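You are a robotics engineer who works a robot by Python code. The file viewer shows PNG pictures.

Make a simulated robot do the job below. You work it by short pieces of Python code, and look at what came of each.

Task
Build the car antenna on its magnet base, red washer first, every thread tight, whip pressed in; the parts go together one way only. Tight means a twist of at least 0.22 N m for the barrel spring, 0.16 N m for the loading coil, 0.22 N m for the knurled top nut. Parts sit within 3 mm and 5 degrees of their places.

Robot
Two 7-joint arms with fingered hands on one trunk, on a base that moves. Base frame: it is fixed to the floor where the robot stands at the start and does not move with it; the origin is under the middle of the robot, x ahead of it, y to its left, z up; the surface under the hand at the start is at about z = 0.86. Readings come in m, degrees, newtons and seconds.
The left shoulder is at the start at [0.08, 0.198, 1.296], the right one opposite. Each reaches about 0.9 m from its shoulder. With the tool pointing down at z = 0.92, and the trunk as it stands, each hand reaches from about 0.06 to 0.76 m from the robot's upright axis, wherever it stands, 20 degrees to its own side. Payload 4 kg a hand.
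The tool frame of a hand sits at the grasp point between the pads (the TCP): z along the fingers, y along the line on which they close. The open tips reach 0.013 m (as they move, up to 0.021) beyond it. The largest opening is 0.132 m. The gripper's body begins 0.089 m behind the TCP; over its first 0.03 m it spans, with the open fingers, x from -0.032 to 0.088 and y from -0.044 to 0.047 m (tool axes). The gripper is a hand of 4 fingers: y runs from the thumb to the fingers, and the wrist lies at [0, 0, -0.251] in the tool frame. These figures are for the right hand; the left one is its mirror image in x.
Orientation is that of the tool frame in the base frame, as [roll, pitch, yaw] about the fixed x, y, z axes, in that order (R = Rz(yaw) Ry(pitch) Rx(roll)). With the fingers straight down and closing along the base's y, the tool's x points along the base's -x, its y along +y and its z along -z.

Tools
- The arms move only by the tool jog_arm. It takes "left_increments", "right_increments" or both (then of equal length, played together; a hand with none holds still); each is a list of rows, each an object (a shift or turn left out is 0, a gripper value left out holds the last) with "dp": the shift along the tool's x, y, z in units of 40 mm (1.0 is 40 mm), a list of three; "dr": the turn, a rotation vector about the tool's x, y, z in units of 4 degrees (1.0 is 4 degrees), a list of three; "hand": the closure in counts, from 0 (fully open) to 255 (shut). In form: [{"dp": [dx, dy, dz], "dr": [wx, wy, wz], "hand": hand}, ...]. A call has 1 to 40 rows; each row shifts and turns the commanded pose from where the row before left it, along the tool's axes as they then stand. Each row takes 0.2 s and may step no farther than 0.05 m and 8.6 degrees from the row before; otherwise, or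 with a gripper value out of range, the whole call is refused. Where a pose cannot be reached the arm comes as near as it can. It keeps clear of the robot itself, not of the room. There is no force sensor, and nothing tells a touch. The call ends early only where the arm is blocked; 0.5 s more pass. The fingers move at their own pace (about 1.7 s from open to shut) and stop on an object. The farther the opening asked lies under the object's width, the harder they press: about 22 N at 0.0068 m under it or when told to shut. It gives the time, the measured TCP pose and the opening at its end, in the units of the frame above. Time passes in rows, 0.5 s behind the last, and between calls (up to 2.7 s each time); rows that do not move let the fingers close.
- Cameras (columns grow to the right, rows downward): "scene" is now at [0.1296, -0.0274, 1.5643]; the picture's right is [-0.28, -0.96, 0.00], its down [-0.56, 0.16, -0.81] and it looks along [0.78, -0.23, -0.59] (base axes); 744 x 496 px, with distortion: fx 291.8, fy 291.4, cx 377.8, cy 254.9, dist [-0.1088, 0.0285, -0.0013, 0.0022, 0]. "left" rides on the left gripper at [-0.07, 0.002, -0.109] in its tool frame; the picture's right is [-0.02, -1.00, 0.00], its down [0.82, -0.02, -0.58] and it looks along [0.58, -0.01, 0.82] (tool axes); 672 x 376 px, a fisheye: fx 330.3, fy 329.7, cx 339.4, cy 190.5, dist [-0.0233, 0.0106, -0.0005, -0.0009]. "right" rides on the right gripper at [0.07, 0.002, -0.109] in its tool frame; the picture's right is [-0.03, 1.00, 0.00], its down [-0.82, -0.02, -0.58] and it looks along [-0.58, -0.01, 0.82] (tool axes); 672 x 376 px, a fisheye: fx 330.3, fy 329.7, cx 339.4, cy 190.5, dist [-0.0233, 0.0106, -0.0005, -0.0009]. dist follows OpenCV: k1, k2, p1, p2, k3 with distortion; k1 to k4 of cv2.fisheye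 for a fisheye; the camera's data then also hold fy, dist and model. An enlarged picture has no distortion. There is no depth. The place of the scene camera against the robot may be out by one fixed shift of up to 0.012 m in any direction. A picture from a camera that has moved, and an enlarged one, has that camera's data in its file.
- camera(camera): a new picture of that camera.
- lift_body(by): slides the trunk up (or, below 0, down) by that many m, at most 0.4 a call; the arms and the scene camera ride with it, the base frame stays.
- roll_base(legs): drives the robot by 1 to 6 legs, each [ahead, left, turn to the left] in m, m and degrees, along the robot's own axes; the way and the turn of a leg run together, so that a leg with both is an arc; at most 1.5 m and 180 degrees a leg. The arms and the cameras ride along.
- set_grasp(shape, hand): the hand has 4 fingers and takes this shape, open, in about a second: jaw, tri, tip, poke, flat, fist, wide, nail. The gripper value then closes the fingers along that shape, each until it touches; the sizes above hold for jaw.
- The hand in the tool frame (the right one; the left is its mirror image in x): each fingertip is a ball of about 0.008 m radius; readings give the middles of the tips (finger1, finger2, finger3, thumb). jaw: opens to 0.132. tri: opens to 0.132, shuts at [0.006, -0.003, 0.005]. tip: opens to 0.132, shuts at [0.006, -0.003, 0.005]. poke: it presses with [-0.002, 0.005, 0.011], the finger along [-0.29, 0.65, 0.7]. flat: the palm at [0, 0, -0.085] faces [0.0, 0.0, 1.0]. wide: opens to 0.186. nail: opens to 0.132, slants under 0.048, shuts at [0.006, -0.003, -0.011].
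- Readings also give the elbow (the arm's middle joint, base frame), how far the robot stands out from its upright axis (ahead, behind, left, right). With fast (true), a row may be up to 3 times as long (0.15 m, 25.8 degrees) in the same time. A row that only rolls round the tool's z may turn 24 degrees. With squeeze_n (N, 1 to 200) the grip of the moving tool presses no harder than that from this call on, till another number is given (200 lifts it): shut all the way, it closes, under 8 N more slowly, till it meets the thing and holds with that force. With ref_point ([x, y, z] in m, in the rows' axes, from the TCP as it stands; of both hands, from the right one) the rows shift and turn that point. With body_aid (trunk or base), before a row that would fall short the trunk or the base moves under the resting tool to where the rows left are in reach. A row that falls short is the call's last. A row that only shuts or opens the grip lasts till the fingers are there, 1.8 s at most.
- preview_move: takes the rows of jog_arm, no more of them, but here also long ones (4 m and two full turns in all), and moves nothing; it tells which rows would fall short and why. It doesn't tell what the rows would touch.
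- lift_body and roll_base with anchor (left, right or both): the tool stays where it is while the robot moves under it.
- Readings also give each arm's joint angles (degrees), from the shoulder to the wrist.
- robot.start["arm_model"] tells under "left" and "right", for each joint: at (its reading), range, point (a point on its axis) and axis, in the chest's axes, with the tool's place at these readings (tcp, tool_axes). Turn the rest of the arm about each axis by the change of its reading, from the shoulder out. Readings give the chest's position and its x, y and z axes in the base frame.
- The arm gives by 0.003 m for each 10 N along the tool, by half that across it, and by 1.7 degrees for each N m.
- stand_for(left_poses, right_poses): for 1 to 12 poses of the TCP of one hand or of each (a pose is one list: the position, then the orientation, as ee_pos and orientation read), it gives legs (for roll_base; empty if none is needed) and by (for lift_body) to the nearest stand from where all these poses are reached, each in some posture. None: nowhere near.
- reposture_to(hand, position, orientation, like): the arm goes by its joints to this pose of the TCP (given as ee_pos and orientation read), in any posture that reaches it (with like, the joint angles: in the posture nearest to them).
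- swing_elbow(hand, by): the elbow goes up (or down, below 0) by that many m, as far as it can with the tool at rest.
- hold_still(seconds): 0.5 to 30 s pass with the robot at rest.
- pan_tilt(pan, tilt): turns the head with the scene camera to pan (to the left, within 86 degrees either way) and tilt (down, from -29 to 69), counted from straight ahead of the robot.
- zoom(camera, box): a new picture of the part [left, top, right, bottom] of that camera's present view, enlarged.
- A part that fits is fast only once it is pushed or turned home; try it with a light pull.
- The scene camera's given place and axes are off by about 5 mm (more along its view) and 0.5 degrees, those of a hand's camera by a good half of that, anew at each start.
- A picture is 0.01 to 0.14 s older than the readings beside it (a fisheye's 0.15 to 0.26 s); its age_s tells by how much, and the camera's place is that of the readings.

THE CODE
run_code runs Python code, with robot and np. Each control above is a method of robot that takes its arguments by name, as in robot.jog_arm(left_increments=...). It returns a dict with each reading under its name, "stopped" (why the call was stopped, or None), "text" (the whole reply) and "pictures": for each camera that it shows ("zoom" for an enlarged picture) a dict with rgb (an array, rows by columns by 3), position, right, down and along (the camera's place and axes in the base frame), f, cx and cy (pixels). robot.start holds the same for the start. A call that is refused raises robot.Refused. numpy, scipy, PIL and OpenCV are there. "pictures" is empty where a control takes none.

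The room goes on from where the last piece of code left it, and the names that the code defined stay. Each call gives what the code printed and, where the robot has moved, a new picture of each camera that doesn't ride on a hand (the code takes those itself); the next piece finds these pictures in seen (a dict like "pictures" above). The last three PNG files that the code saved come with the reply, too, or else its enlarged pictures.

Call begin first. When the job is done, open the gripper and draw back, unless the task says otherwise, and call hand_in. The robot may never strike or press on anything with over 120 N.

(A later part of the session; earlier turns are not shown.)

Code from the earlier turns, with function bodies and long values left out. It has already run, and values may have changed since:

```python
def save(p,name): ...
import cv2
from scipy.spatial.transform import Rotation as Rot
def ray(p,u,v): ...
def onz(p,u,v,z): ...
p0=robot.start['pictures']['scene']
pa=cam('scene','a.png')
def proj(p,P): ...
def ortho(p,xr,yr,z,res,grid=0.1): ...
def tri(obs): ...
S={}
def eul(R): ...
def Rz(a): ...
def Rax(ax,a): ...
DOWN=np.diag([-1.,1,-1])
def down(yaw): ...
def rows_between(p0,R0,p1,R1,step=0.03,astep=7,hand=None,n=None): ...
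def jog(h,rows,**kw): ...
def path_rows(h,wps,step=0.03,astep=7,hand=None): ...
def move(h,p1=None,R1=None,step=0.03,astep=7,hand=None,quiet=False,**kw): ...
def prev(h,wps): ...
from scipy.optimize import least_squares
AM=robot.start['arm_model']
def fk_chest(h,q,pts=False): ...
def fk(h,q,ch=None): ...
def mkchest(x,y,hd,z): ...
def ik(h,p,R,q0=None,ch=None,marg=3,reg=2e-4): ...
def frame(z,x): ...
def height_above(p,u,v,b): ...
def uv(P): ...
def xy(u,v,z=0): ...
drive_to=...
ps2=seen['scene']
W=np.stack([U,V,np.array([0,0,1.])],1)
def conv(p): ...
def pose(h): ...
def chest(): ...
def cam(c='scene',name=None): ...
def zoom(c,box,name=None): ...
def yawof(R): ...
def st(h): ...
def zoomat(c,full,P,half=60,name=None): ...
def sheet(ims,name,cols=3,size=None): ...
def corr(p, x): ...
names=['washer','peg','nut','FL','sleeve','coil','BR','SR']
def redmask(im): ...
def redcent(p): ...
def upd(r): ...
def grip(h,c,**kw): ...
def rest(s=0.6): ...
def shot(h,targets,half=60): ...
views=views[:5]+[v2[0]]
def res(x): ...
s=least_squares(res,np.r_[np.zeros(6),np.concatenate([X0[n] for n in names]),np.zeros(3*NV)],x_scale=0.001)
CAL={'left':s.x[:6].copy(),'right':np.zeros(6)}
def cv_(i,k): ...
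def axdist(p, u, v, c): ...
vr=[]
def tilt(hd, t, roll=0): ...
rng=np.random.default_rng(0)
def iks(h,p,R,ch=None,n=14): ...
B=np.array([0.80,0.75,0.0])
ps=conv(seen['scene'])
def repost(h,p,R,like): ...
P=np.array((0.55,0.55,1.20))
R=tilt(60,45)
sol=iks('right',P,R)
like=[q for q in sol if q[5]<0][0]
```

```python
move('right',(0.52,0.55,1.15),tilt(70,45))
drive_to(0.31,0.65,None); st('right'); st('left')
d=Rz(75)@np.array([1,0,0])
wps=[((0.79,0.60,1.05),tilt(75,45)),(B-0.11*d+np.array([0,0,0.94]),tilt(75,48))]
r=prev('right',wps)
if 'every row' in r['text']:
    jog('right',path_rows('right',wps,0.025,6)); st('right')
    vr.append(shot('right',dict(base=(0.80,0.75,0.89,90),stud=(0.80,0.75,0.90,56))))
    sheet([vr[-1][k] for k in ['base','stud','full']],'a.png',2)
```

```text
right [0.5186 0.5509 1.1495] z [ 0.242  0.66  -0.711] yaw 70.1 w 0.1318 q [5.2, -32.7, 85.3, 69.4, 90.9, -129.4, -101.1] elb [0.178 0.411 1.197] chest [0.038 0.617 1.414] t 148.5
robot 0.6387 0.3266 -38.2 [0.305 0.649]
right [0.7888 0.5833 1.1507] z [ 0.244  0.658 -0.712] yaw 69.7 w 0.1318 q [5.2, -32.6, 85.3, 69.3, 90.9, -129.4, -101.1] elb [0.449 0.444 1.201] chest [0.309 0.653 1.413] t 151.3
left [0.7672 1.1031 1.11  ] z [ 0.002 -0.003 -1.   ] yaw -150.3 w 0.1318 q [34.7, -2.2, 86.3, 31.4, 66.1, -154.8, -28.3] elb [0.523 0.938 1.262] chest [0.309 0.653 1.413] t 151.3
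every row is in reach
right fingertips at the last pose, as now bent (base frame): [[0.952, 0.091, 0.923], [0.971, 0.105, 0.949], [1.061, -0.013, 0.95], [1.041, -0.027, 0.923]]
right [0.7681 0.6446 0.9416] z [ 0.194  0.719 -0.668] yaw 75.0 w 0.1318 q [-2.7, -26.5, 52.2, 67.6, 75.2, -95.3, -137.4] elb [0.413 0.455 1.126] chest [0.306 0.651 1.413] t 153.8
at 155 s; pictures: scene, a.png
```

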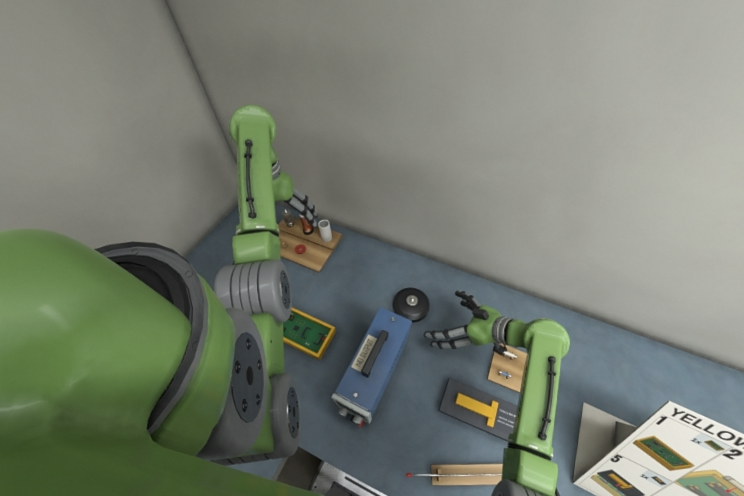

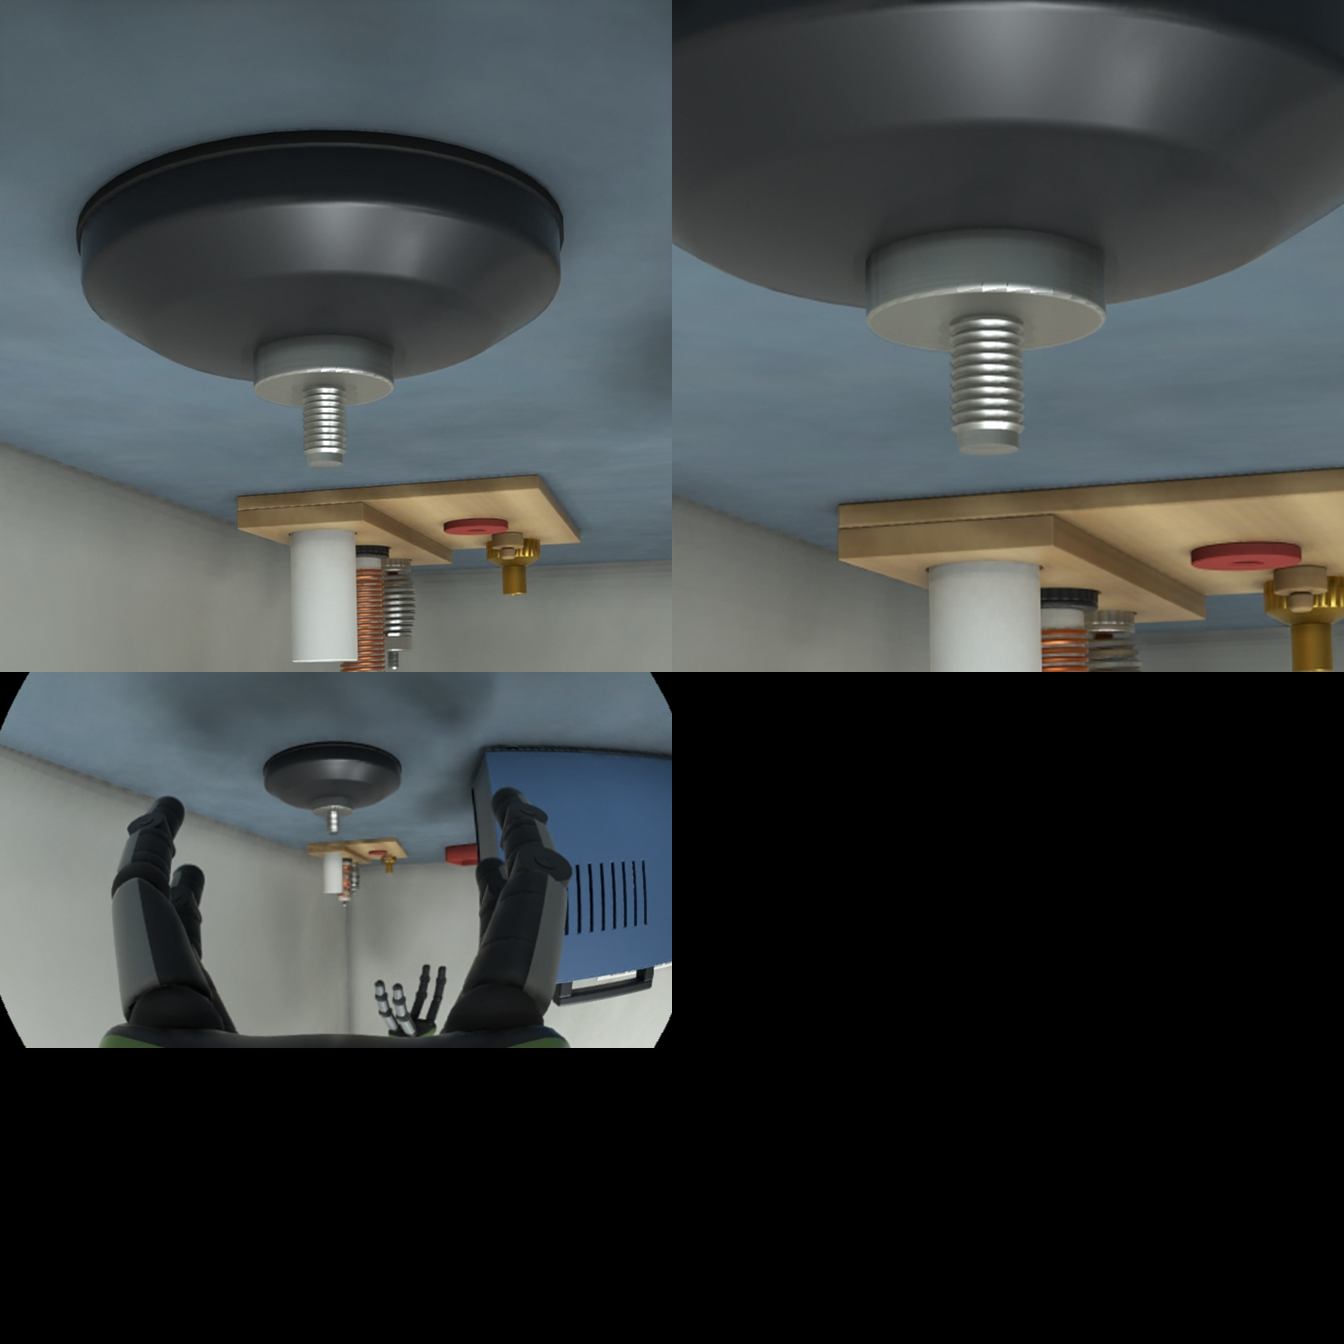

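```python
def flip(p):
    q=dict(p);H,Wd=p['rgb'].shape[:2];q['rgb']=np.ascontiguousarray(p['rgb'][::-1,::-1]);q['right']=-p['right'];q['down']=-p['down'];q['cx']=Wd-1-p['cx'];q['cy']=H-1-p['cy'];return q
boss,e=tri([(vr[0]['base'],(319,387)),(vr[1]['stud'],(314,317))]);print('boss',boss,e)
tip,e=tri([(vr[0]['base'],(318,428)),(vr[1]['stud'],(316,447))]);print('tip',tip,e)
print([axdist(vr[1]['stud'],*px,boss) for px in [(195,315),(434,317),(277,380),(353,380),(285,440),(348,440)]])
print([axdist(vr[1]['base'],*px,boss) for px in [(77,240),(563,235),(82,280),(560,278)]])
upd(robot.set_grasp(shape='nail',hand='left'))
wps=[((0.80,0.95,1.09),down(-200)),((0.80,0.79,1.02),down(-260))]
r=prev('left',wps)
print(ik('left',np.array(wps[1][0]),wps[1][1]))
```

```text
boss [0.80415668 0.75305816 0.89481107] [0.0001, 0.0001]
tip [0.80420016 0.75278374 0.91218838] [0.0002, 0.0002]
[(15.5, 0.8946), (15.8, 0.8953), (4.9, 0.9032), (5.1, 0.9034), (3.9, 0.9112), (4.3, 0.9113)]
[(54.0, 0.8649), (53.9, 0.865), (52.9, 0.8737), (52.9, 0.8745)]
every row is in reach
left fingertips at the last pose, as now bent (base frame): [[1.06, 0.184, 1.014], [1.043, 0.153, 1.012], [1.174, 0.084, 1.012], [1.191, 0.116, 1.013]]
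(array([  -7.08148648,   -8.2985394 ,   58.71273585,   65.95093125,
         68.61687554, -157.87070129,  -93.53905308]), np.float64(1.031130493460535e-07), np.float64(5.4715951457338616e-05))
at 155 s; pictures: scene
```

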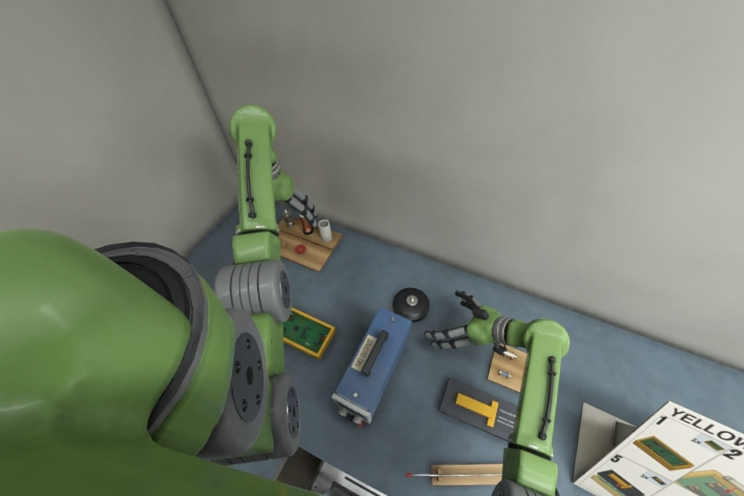

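```python
grip('left',160)
wps=[((0.80,0.95,1.08),down(-80)),((0.81,0.77,1.04),down(-15)),((0.815,0.755,0.96),down(-15))]
r=prev('left',wps)
if 'every row' in r['text']:
    jog('left',path_rows('left',wps,0.025,8)); st('left')
    L1=shot('left',dict(stud=(0.804,0.753,0.90,56)))
    R1=shot('right',dict(hand=(0.815,0.755,0.95,80),stud=(0.804,0.753,0.90,56)))
    sheet([L1['stud'],flip(R1['hand']),L1['full'],R1['full']['rgb'][::-1,::-1]],'a.png',2)
```

```text
every row is in reach
left fingertips at the last pose, as now bent (base frame): [[1.144, 0.102, 0.969], [1.122, 0.131, 0.969], [1.071, 0.092, 0.969], [1.092, 0.063, 0.968]]
left [0.8171 0.7567 0.9598] z [ 0.001  0.003 -1.   ] yaw -14.9 w 0.0496 q [-11.3, -13.1, 79.0, 32.9, 42.2, -122.4, 129.3] elb [0.513 0.818 1.199] chest [0.307 0.65  1.402] t 163.3
at 165 s; pictures: scene, a.png
```

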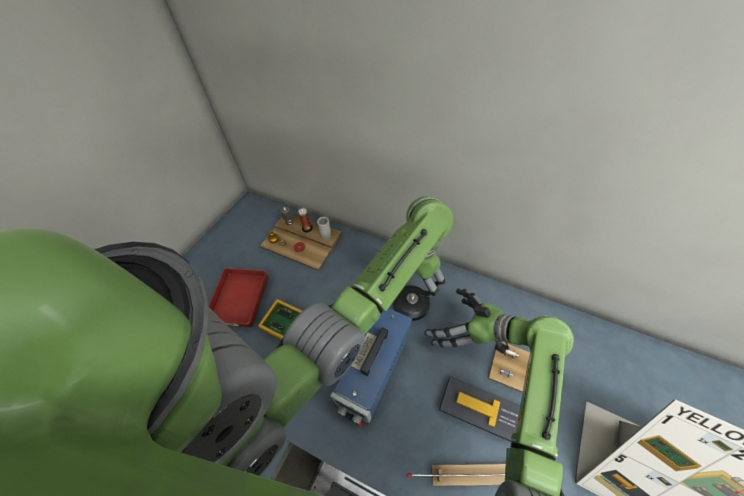

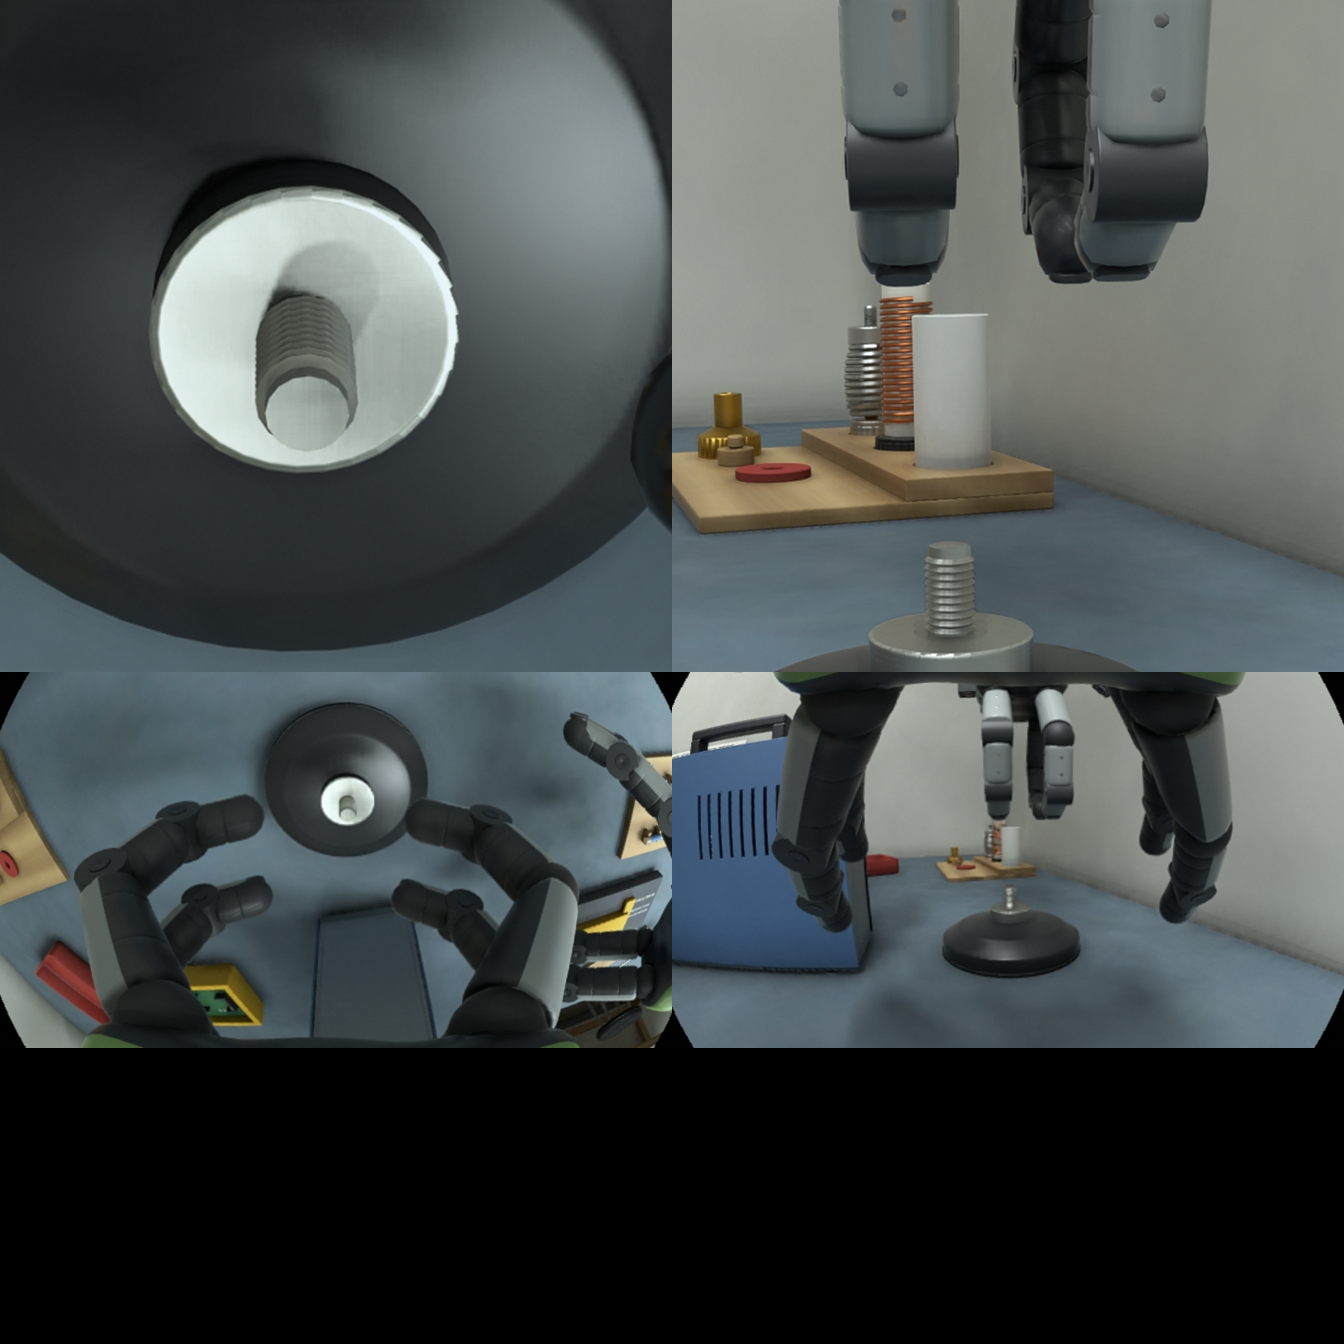

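```python
move('left',(0.812,0.755,0.96),down(-105),astep=8)
grip('left',190)
L2=shot('left',dict(stud=(0.804,0.753,0.90,56)))
R2=shot('right',dict(hand=(0.812,0.755,0.96,75)));st('left');print(S['left_fingertips'])
upd(robot.set_grasp(shape='jaw',hand='left')) if False else None
sheet([flip(R2['hand']),L2['stud']],'a.png',2)
```

```text
left [0.8111 0.7527 0.9603] z [-0.003 -0.005 -1.   ] yaw -105.4 w 0.0496 q [-11.6, -11.8, 70.7, 45.0, 47.7, -130.8, 44.5] elb [0.511 0.82  1.174] chest [0.307 0.65  1.397] t 167.8
left [0.8111 0.7527 0.9603] z [-0.006 -0.002 -1.   ] yaw -105.2 w 0.0326 q [-11.6, -11.8, 70.7, 44.9, 47.7, -130.8, 44.7] elb [0.515 0.819 1.177] chest [0.307 0.65  1.396] t 170.7
[[-0.0175, 0.0255, -0.0104], [0.0178, 0.0247, -0.0109], [0.0181, -0.0247, -0.0106], [-0.0175, -0.0245, -0.0114]]
at 171 s; pictures: scene, a.png
```

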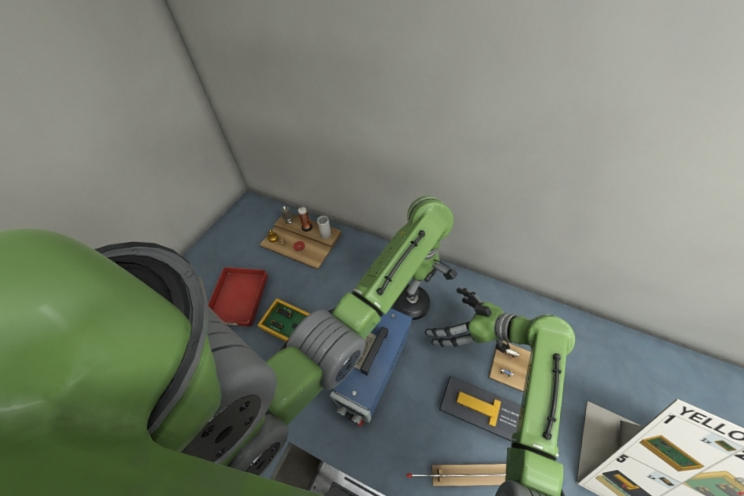

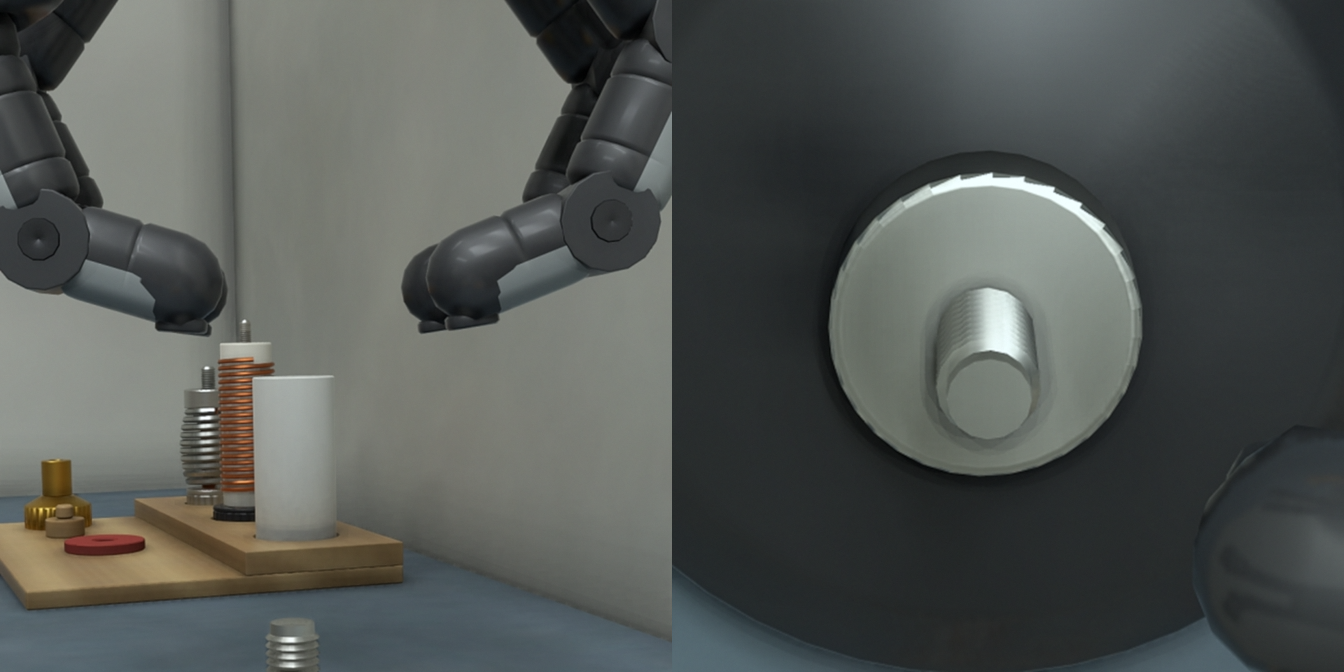

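```python
from scipy.ndimage import map_coordinates,gaussian_filter
def circ(c,r,n=(0,0,1),N=90):
    n=np.array(n,float);n/=np.linalg.norm(n);a=np.cross(n,[0,1,0.]) if abs(n[1])<0.9 else np.cross(n,[1.,0,0]);a/=np.linalg.norm(a);b=np.cross(n,a)
    t=np.linspace(0,2*np.pi,N,endpoint=False);return np.array(c)+r*(np.cos(t)[:,None]*a+np.sin(t)[:,None]*b)
def edges(p,pts,w,chan=None,sign=0):
    im=p['rgb'].astype(float); im=gaussian_filter(im,(1,1,0))
    if chan is not None: im=chan(im)[...,None]
    uvs=proj(p,pts);tn=np.roll(uvs,-1,0)-np.roll(uvs,1,0);tn/=np.linalg.norm(tn,axis=1)[:,None];nn=np.stack([tn[:,1],-tn[:,0]],1)
    if np.mean(np.sum(nn*(uvs-uvs.mean(0)),1))<0: nn=-nn
    ss=np.arange(-w,w+0.01,0.25);XY=uvs[:,None]+ss[None,:,None]*nn[:,None]
    I=np.stack([map_coordinates(im[...,k],[XY[...,1],XY[...,0]],order=1,mode='nearest') for k in range(im.shape[2])],-1)
    G=(I[:,4:]-I[:,:-4]);g=np.linalg.norm(G,axis=2) if not sign else sign*G.mean(2)
    j=g.argmax(1);return uvs+ss[j+2][:,None]*nn,nn,g.max(1)
def fitcirc(p,c,r,free='xy',n=(0,0,1),ws=(14,7,3),side=None,chan=None,sign=0,thr=3):
    c=np.array(c,float);x=np.r_[c,r];idx=['xyzr'.index(k) for k in free]
    for w in ws:
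        pts=circ(x[:3],x[3],n);E,nn,g=edges(p,pts,w,chan,sign)
        H,Wd=p['rgb'].shape[:2]
        ok=(g>thr)&(E[:,0]>2)&(E[:,0]<Wd-3)&(E[:,1]>2)&(E[:,1]<H-3)
        if side is not None:
            dv=p['position']-x[:3];dv=dv-np.array(n)*(dv@np.array(n));dv/=np.linalg.norm(dv);cs=(pts-x[:3])@dv/x[3];ok&=(cs>=side[0])&(cs<=side[1])
        def f(y):
            xx=x.copy();xx[idx]=y;return np.sum((proj(p,circ(xx[:3],xx[3],n))-E)*nn,1)[ok]
        so=least_squares(f,x[idx],loss='cauchy',f_scale=1.0,x_scale=1e-3);x[idx]=so.x
    return x[:3].copy(),x[3],(int((np.abs(so.fun)<1.2).sum()),int(ok.sum()))
def draw(p,circles=(),pts=(),col=(0,255,0)):
    im=np.ascontiguousarray(p['rgb']).astype('uint8').copy()
    for cc in circles:
        for u,v in proj(p,circ(*cc,N=60) if len(cc)==3 else circ(cc[0],cc[1],N=60)):
            if abs(u)<5e3 and abs(v)<5e3: cv2.circle(im,(int(round(u)),int(round(v))),1,col,-1)
    for P in pts:
        u,v=proj(p,P)[0]
        if abs(u)<5e3 and abs(v)<5e3: cv2.drawMarker(im,(int(round(u)),int(round(v))),(255,255,0),cv2.MARKER_CROSS,12,1)
    return im
def C(h,p): return corr(p,CAL[h])
ims=[]
for L,px in [(L1,(305,332)),(L2,(313,326))]:
    p=C('left',L['stud']);c0=onz(p,*px,0.8948)
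    c,r,q=fitcirc(p,c0,0.0157,'xyr',side=(-1,0.5));print(c.round(4),round(r,5),q,'tool',L['full']['tool'][0].round(4))
    t0=c+np.array([0,0,0.0174]);t,rt,q=fitcirc(p,t0,0.004,'xyr',ws=(8,4,2));print(t.round(4),round(rt,5),q)
    ims.append(draw(p,[(c,r),(t,rt)]))
sheet(ims,'a.png',2)
```

```text
[0.8029 0.752  0.8948] 0.01519 (41, 60) tool [0.8171 0.7568 0.9598]
[0.8031 0.7523 0.9122] 0.0039 (87, 90)
[0.8027 0.7526 0.8948] 0.01576 (57, 60) tool [0.8113 0.7527 0.9603]
[0.8026 0.7527 0.9122] 0.0039 (90, 90)
at 171 s; pictures: a.png
```

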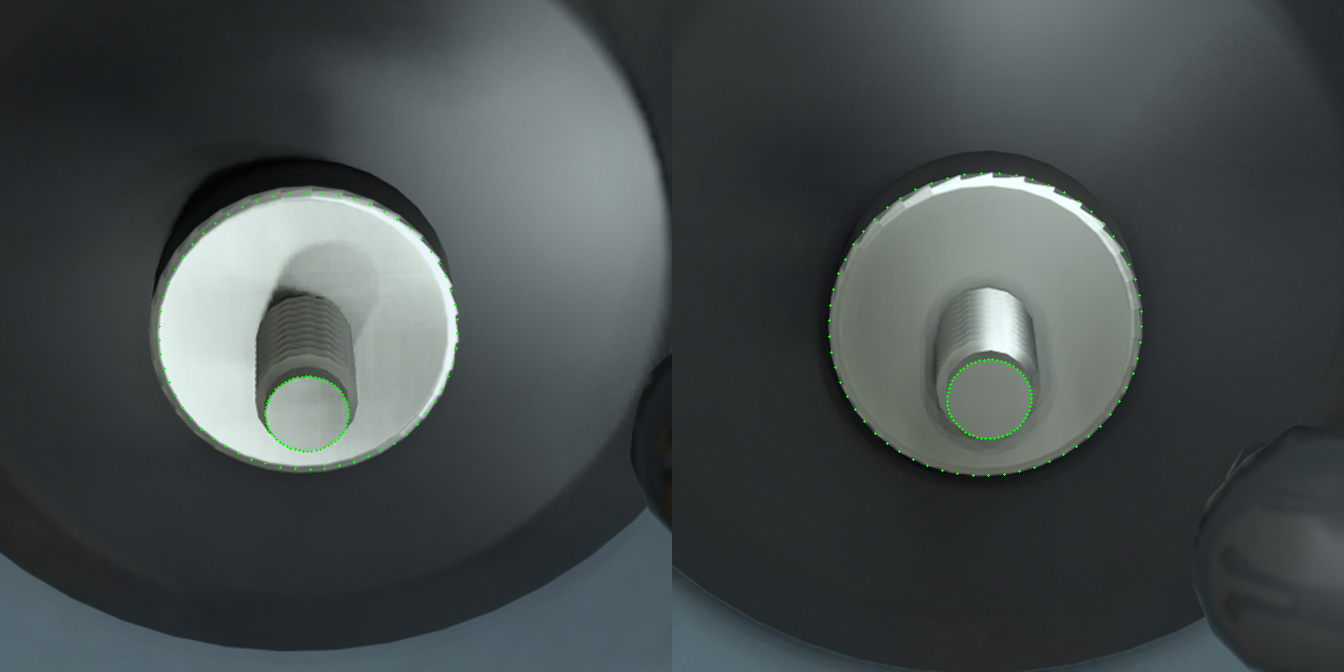

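```python
def camtool(h,pics):
    Ps=[];Rs=[]
    for p in pics:
        tp,tR=p['tool'];Ps.append(tR.T@(p['position']-tp));Rs.append(tR.T@np.stack([p['right'],p['down'],p['along']],1))
    return np.mean(Ps,0),Rot.from_matrix(np.array(Rs)).mean().as_matrix()
CT={}
pL,RL=camtool('left',[views[i]['a'] for i in range(5)]+[views[5]['washer'],L1['stud'],L2['stud']]);print(pL,RL.round(4))
CT['left']=(np.array([-0.0697,0.0018,-0.109]),RL)
pR,RR=camtool('right',[vr[0]['base'],vr[1]['base'],R1['stud'],R2['hand']]);print(pR,RR.round(4))
CT['right']=(np.array([0.07,0.002,-0.109]),RR)
def T(h,p):
    q=dict(p);q['position']=CT[h][0].copy();q['right'],q['down'],q['along']=CT[h][1].T.copy();return corr(q,CAL[h])
def zt(h,P,half=56):
    # zoom on a point given in the tool frame
    f=T(h,FULL[h]);u,v=proj(f,P)[0];u=np.clip(u,half,672-half);v=np.clip(v,half,376-half)
    z=zoom(h,[u-half,v-half,u+half,v+half]);z['tool']=pose(h);return z
FULL={'left':L2['full'],'right':R2['full']}
wps=[((0.81,0.77,1.04),None),((0.80,0.98,1.05),down(-150)),((0.82,1.16,1.02),down(-170.4)),((0.8377,1.1605,0.93),down(-170.4))]
r=prev('left',wps)
if 'every row' in r['text']:
    jog('left',path_rows('left',wps,0.025,8)); st('left')
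    grip('left',195)
    L3=shot('left',dict(w=(0.8377,1.1613,0.872,70)))
    red=lambda im: im[...,0]-im[...,1]*1.3
    p=C('left',L3['w']);c,r,q=fitcirc(p,(0.8377,1.1613,0.8719),0.0187,'xyr',side=(-1,0.1),chan=red,sign=-1,ws=(25,8,3));print(c,r,q)
    sheet([draw(p,[(c,r)]),L3['full']],'a.png',2)
```

```text
[-0.06910547  0.00175562 -0.10913403] [[-0.0254  0.816   0.5775]
 [-0.9997 -0.0202 -0.0155]
 [-0.001  -0.5777  0.8163]]
[ 0.06868433  0.00163081 -0.10953895] [[-2.560e-02 -8.159e-01 -5.776e-01]
 [ 9.997e-01 -2.120e-02 -1.440e-02]
 [-5.000e-04 -5.777e-01  8.162e-01]]
every row is in reach
left fingertips at the last pose, as now bent (base frame): [[1.345, 0.392, 0.941], [1.377, 0.375, 0.941], [1.4, 0.419, 0.941], [1.368, 0.436, 0.941]]
left [0.8348 1.1584 0.9309] z [-0.001  0.003 -1.   ] yaw -170.0 w 0.0326 q [35.5, 26.8, 29.7, 38.6, 39.0, -116.6, -75.7] elb [0.583 0.982 1.19 ] chest [0.307 0.651 1.403] t 176.7
[0.83778126 1.16218497 0.8719    ] 0.018858858798330203 (48, 48)
at 178 s; pictures: scene, a.png
```

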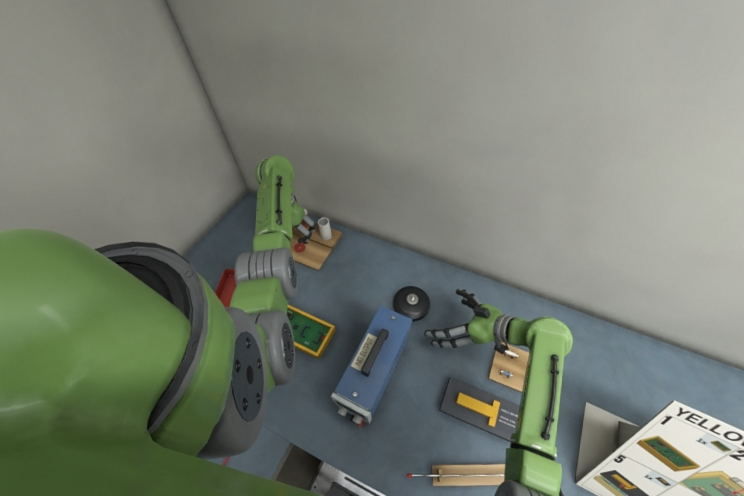

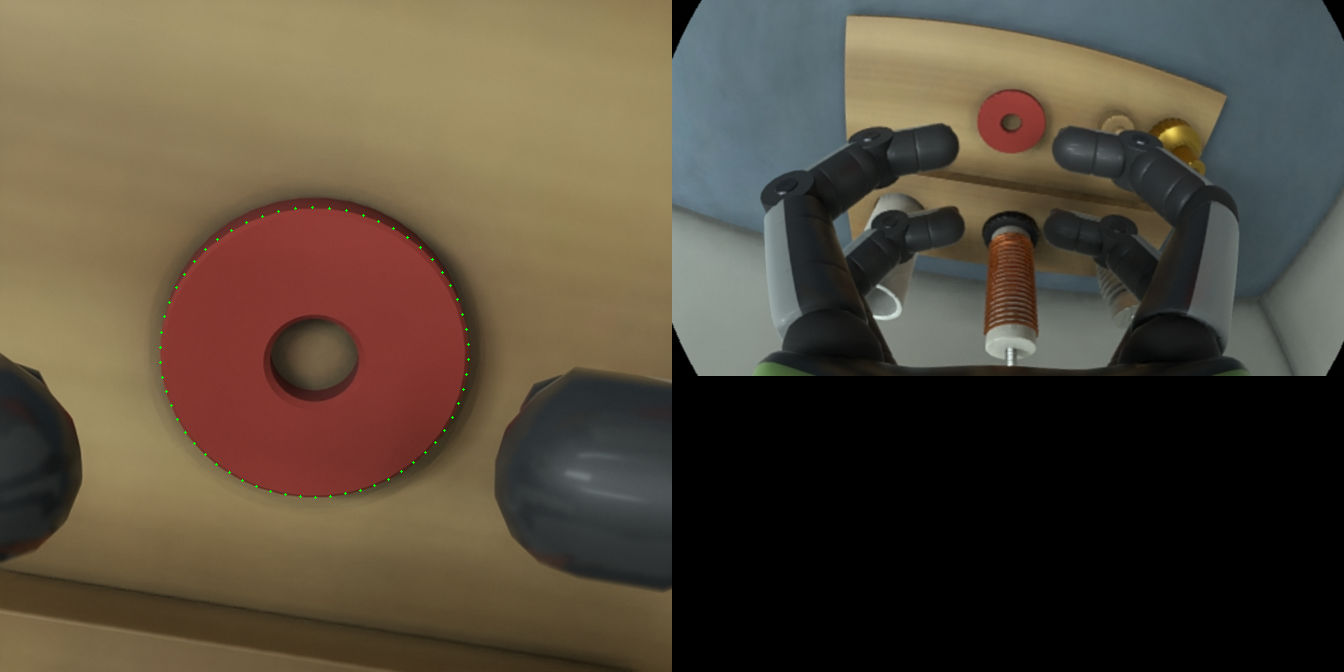

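```python
def shift(h,d,step=0.008,frame='bench',rest_=0.0,**kw):
    d=np.array(d,float);R=pose(h)[1]
    dt=R.T@d if frame=='bench' else d
    n=max(1,int(np.ceil(np.linalg.norm(d)/step-1e-9)))
    r=jog(h,[{'dp':(dt/n/0.04).tolist()}]*n,**kw)
    if rest_: rest(rest_)
    return r
def spheres(p,im,cs,r=0.008):
    for c in cs:
        d=np.array(c)-p['position']
        for u,v in proj(p,circ(c,r,d,N=30)):
            cv2.circle(im,(int(round(u)),int(round(v))),1,(0,255,255),-1)
    return im
tp,tR=pose('left')
shift('left',[0.8378-tp[0],1.1618-tp[1],0.882-tp[2]],rest_=0.8);st('left')
z=zt('left',(0,0,0.0),95);p=T('left',z)
tp,tR=pose('left');nt=tR.T@np.array([0,0,1.])
c,r,q=fitcirc(p,tR.T@(np.array([0.8378,1.162,0.8719])-tp),0.01875,'xyz',n=nt,side=(-1,0.1),chan=red,sign=-1,ws=(25,8,3));print(c,r,q,S['left_fingertips'])
sheet([spheres(p,draw(p,[(c,r,nt)]),S['left_fingertips']),cam('left')],'a.png',2)
```

```text
left [0.8393 1.1645 0.8792] z [-0.001  0.003 -1.   ] yaw -170.0 w 0.0322 q [35.8, 34.6, 17.7, 32.2, 31.5, -101.5, -83.5] elb [0.589 0.992 1.196] chest [0.307 0.652 1.41 ] t 180.8
[-0.00271071  0.00203618  0.00599782] 0.01875 (45, 46) [[-0.0175, 0.0239, -0.0109], [0.0178, 0.0237, -0.0112], [0.0186, -0.0238, -0.0113], [-0.0181, -0.0237, -0.0113]]
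at 181 s; pictures: scene, a.png
```

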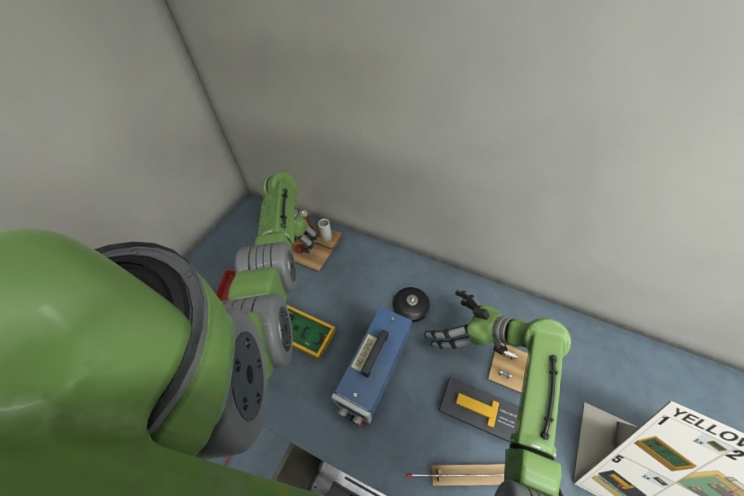

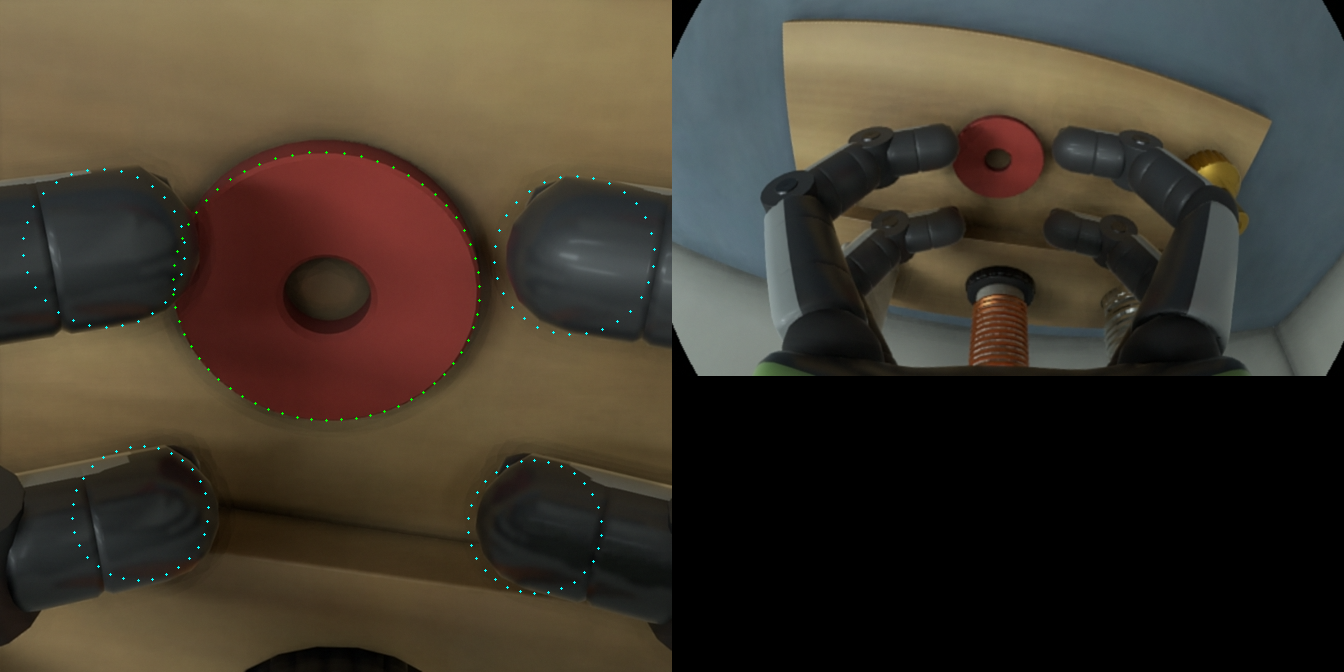

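```python
def res2(x): 
    # extra constraint: sideways offset at fingertip range (0.13 m) is 1.15 mm less than in the first fit
    off=lambda c: c[0]+c[4]*0.125
    return np.r_[res(x),(off(x)-(off(CAL0)-0.00115))/0.0002]
CAL0=CAL['left'].copy()
s2=least_squares(res2,s.x,x_scale=0.001);print(s2.x[:3].round(4),np.degrees(s2.x[3:6]).round(2),np.sqrt(np.mean(s2.fun**2)))
for j,n in enumerate(names): print(n,s2.x[6+3*j:9+3*j].round(4))
CAL['left']=s2.x[:6].copy()
def washer_t(guess):
    z=zt('left',(0,0,0.0),95);p=T('left',z)
    nt=pose('left')[1].T@np.array([0,0,1.])
    c,r,q=fitcirc(p,guess,0.01875,'xyz',n=nt,side=(-1,0.1),chan=red,sign=-1,ws=(25,8,3))
    return c,q,spheres(p,draw(p,[(c,r,nt)]),S['left_fingertips'])
c,q,im=washer_t(c);print(c,q)
shift('left',[c[0],c[1],0.0055],frame='tool',rest_=0.8);st('left')
c,q,im=washer_t((0,0,c[2]-0.0055));print(c,q)
Rz_=shot('right',dict(w=(0.838,1.162,0.885,28)))
sheet([im,flip(Rz_['w'])],'a.png',2)
```

```text
[ 0.0029  0.0007 -0.0001] [ 0.25 -0.18 -0.09] 0.6745197763162235
washer [0.8378 1.161  0.8723]
peg [0.8277 1.2198 0.8828]
nut [0.83   1.261  0.9032]
FL [0.7884 1.2864 0.871 ]
sleeve [0.9133 1.1014 0.9471]
coil [0.9124 1.1762 0.9628]
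BR [0.948  1.0622 0.8778]
SR [0.8788 1.0622 0.8782]
[-0.00244779  0.00296128  0.00631943] (45, 46)
left [0.839  1.16   0.8746] z [-0.001  0.003 -1.   ] yaw -170.0 w 0.0322 q [35.5, 34.4, 17.0, 31.5, 30.5, -99.5, -84.1] elb [0.595 0.989 1.198] chest [0.307 0.652 1.416] t 182.9
[-0.00060093 -0.00129297  0.00081114] (48, 48)
at 184 s; pictures: scene, a.png
```

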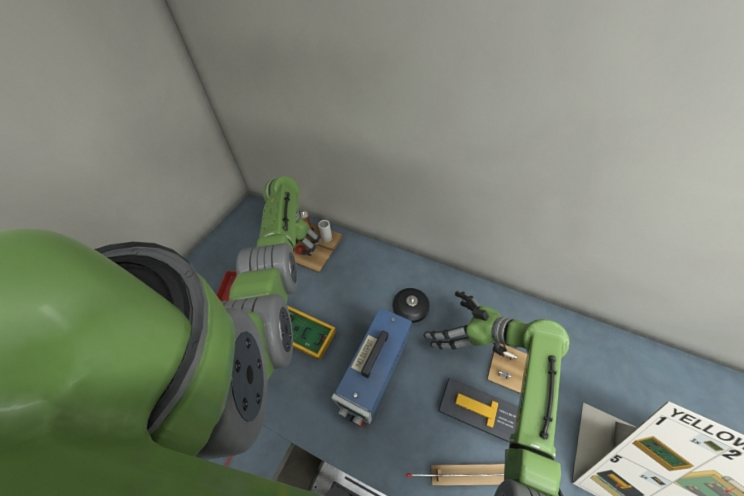

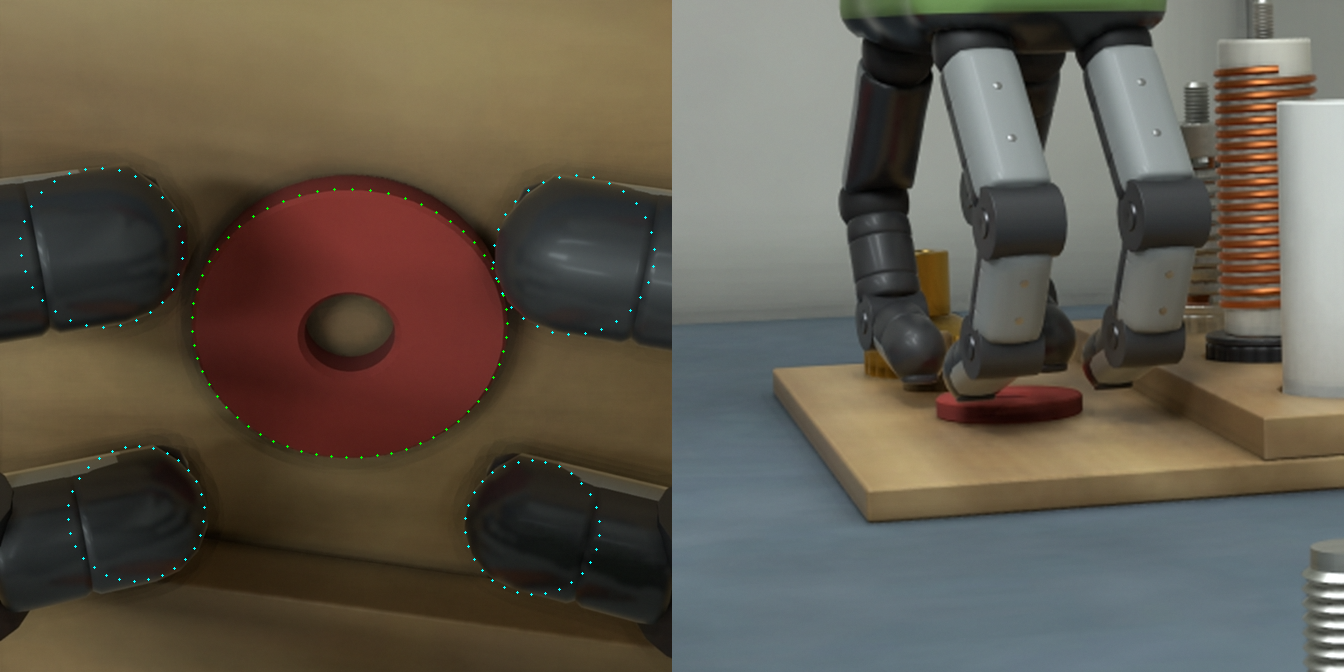

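```python
shift('left',[-0.0004,-0.0008,0.006],frame='tool',step=0.003,rest_=0.8);st('left')
c,q,im=washer_t((0,0,c[2]-0.006));print(c,q,S['left_fingertips'])
Rz_=shot('right',dict(w=(0.838,1.162,0.88,20)))
sheet([im,flip(Rz_['w'])],'a.png',2)
```

```text
left [0.8378 1.1617 0.8681] z [-0.001  0.003 -1.   ] yaw -170.0 w 0.0322 q [35.6, 35.1, 15.9, 30.9, 30.0, -98.1, -84.9] elb [0.59  0.993 1.199] chest [0.307 0.652 1.416] t 185.3
[ 0.00018872 -0.00029572 -0.00408443] (48, 48) [[-0.0175, 0.0239, -0.0109], [0.0178, 0.0237, -0.0112], [0.0186, -0.0238, -0.0113], [-0.0181, -0.0237, -0.0113]]
at 186 s; pictures: scene, a.png
```

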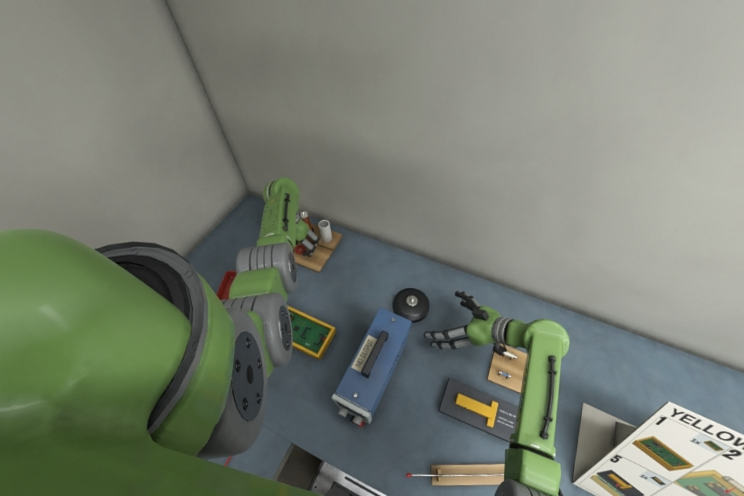

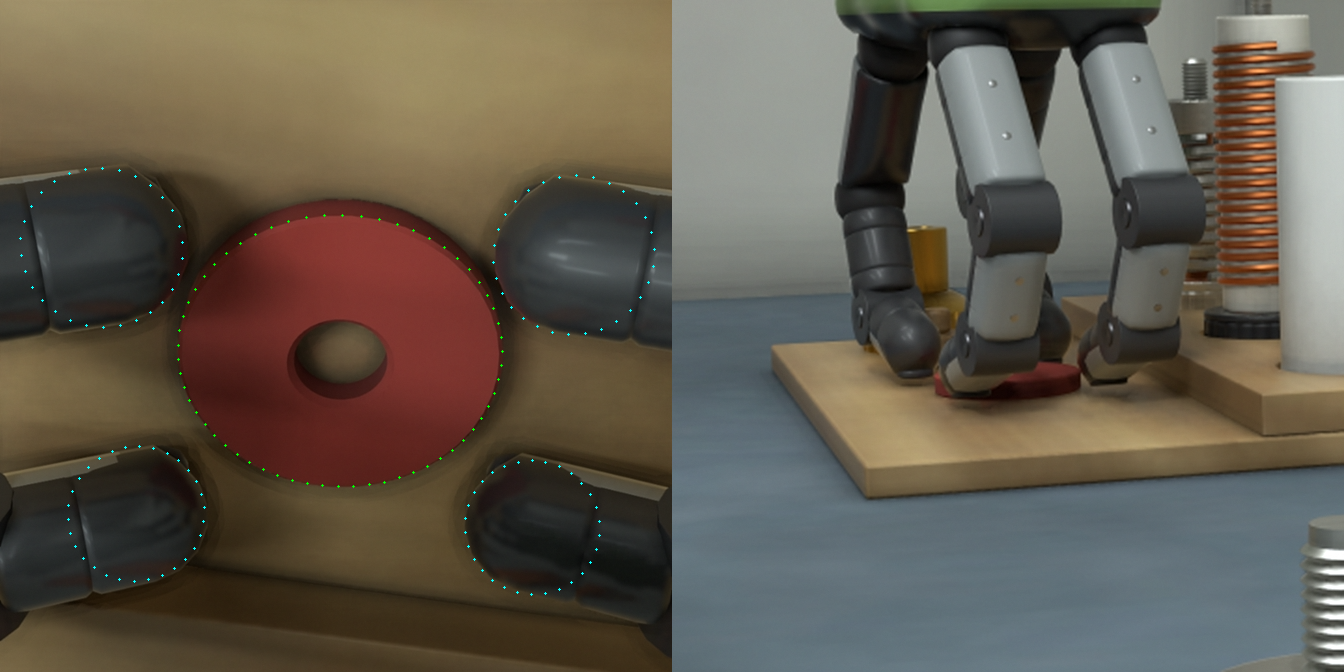

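```python
shift('left',[0,0,0.0025],frame='tool',step=0.003,rest_=0.8);st('left')
c,q,im0=washer_t((0,0,c[2]-0.002));print(c,q,S['left_fingertips'])
grip('left',255,squeeze_n=5);rest(1.0);st('left')
c,q,im=washer_t(c);print(c,q,S['left_fingertips'])
Rz_=shot('right',dict(w=(0.838,1.162,0.88,20)))
sheet([im,flip(Rz_['w'])],'a.png',2)
```

```text
left [0.8374 1.1618 0.8656] z [-0.001  0.003 -1.   ] yaw -170.0 w 0.0322 q [35.7, 35.4, 15.4, 30.7, 29.7, -97.6, -85.2] elb [0.59  0.993 1.199] chest [0.307 0.652 1.416] t 187.5
[ 0.00068579  0.0002218  -0.00636063] (48, 48) [[-0.0175, 0.0239, -0.0109], [0.0178, 0.0237, -0.0112], [0.0186, -0.0238, -0.0113], [-0.0181, -0.0237, -0.0113]]
left [0.8375 1.1617 0.8657] z [-0.001  0.003 -1.   ] yaw -170.0 w 0.0165 q [35.7, 35.4, 15.4, 30.7, 29.7, -97.6, -85.2] elb [0.59  0.993 1.199] chest [0.307 0.652 1.416] t 189.8
[-1.91670124e-05 -1.32023272e-03 -6.35335173e-03] (37, 37) [[-0.0186, 0.0147, -0.0111], [0.0179, 0.0152, -0.0107], [0.0181, -0.0158, -0.0097], [-0.019, -0.018, -0.0109]]
at 191 s; pictures: scene, a.png
```

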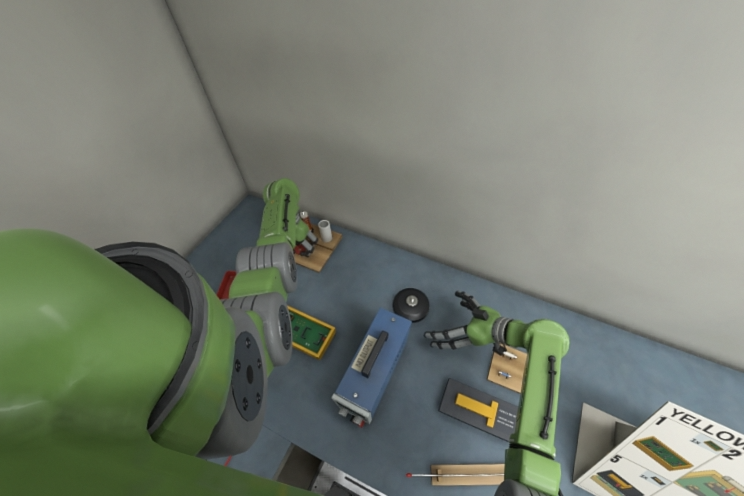

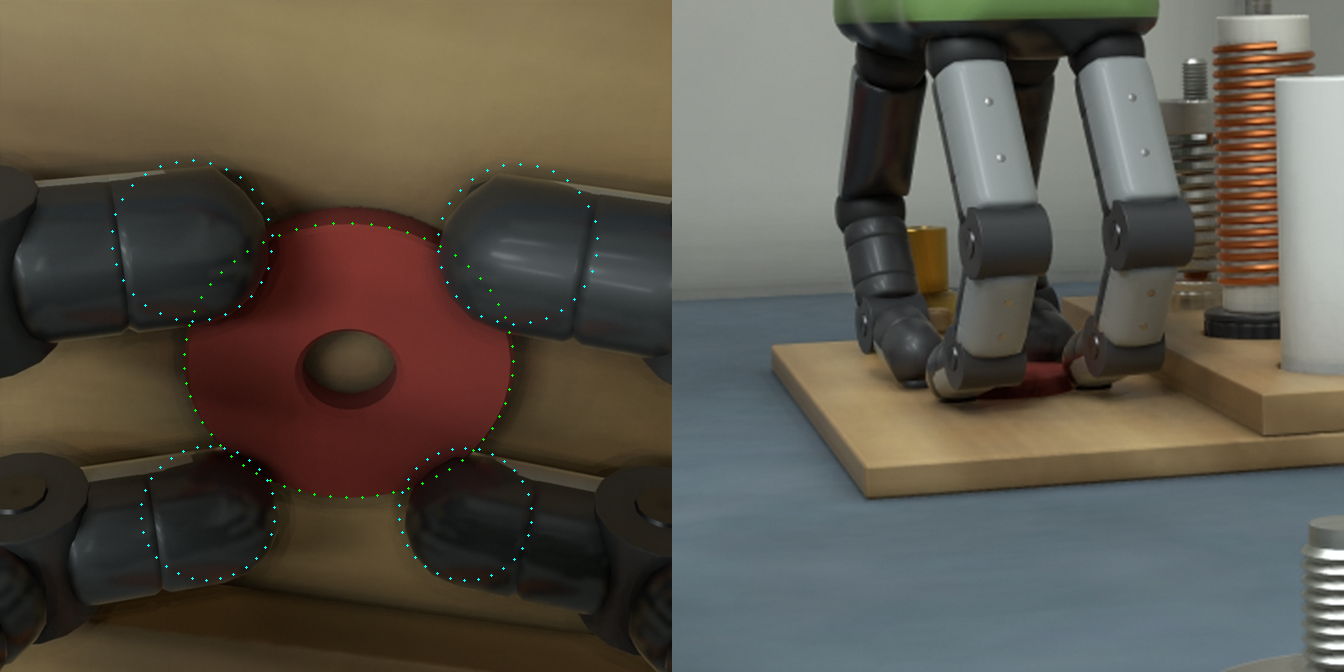

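```python
shift('left',[0,0,0.004],step=0.002);shift('left',[0,0,0.016],step=0.006,rest_=0.8);st('left')
c,q,im=washer_t(c);print(c,q,S['left_fingertips'])
Rz_=shot('right',dict(w=(0.838,1.162,0.89,20)))
sheet([im,flip(Rz_['w'])],'a.png',2)
```

```text
left [0.8382 1.1619 0.8859] z [-0.001  0.003 -1.   ] yaw -170.0 w 0.0165 q [35.7, 33.1, 19.7, 32.4, 31.9, -102.5, -83.0] elb [0.589 0.987 1.202] chest [0.307 0.652 1.416] t 193.0
[ 0.0001413  -0.00136206 -0.00619834] (36, 37) [[-0.0186, 0.0147, -0.0111], [0.0179, 0.0152, -0.0107], [0.0181, -0.0158, -0.0097], [-0.019, -0.018, -0.0109]]
at 194 s; pictures: scene, a.png
```

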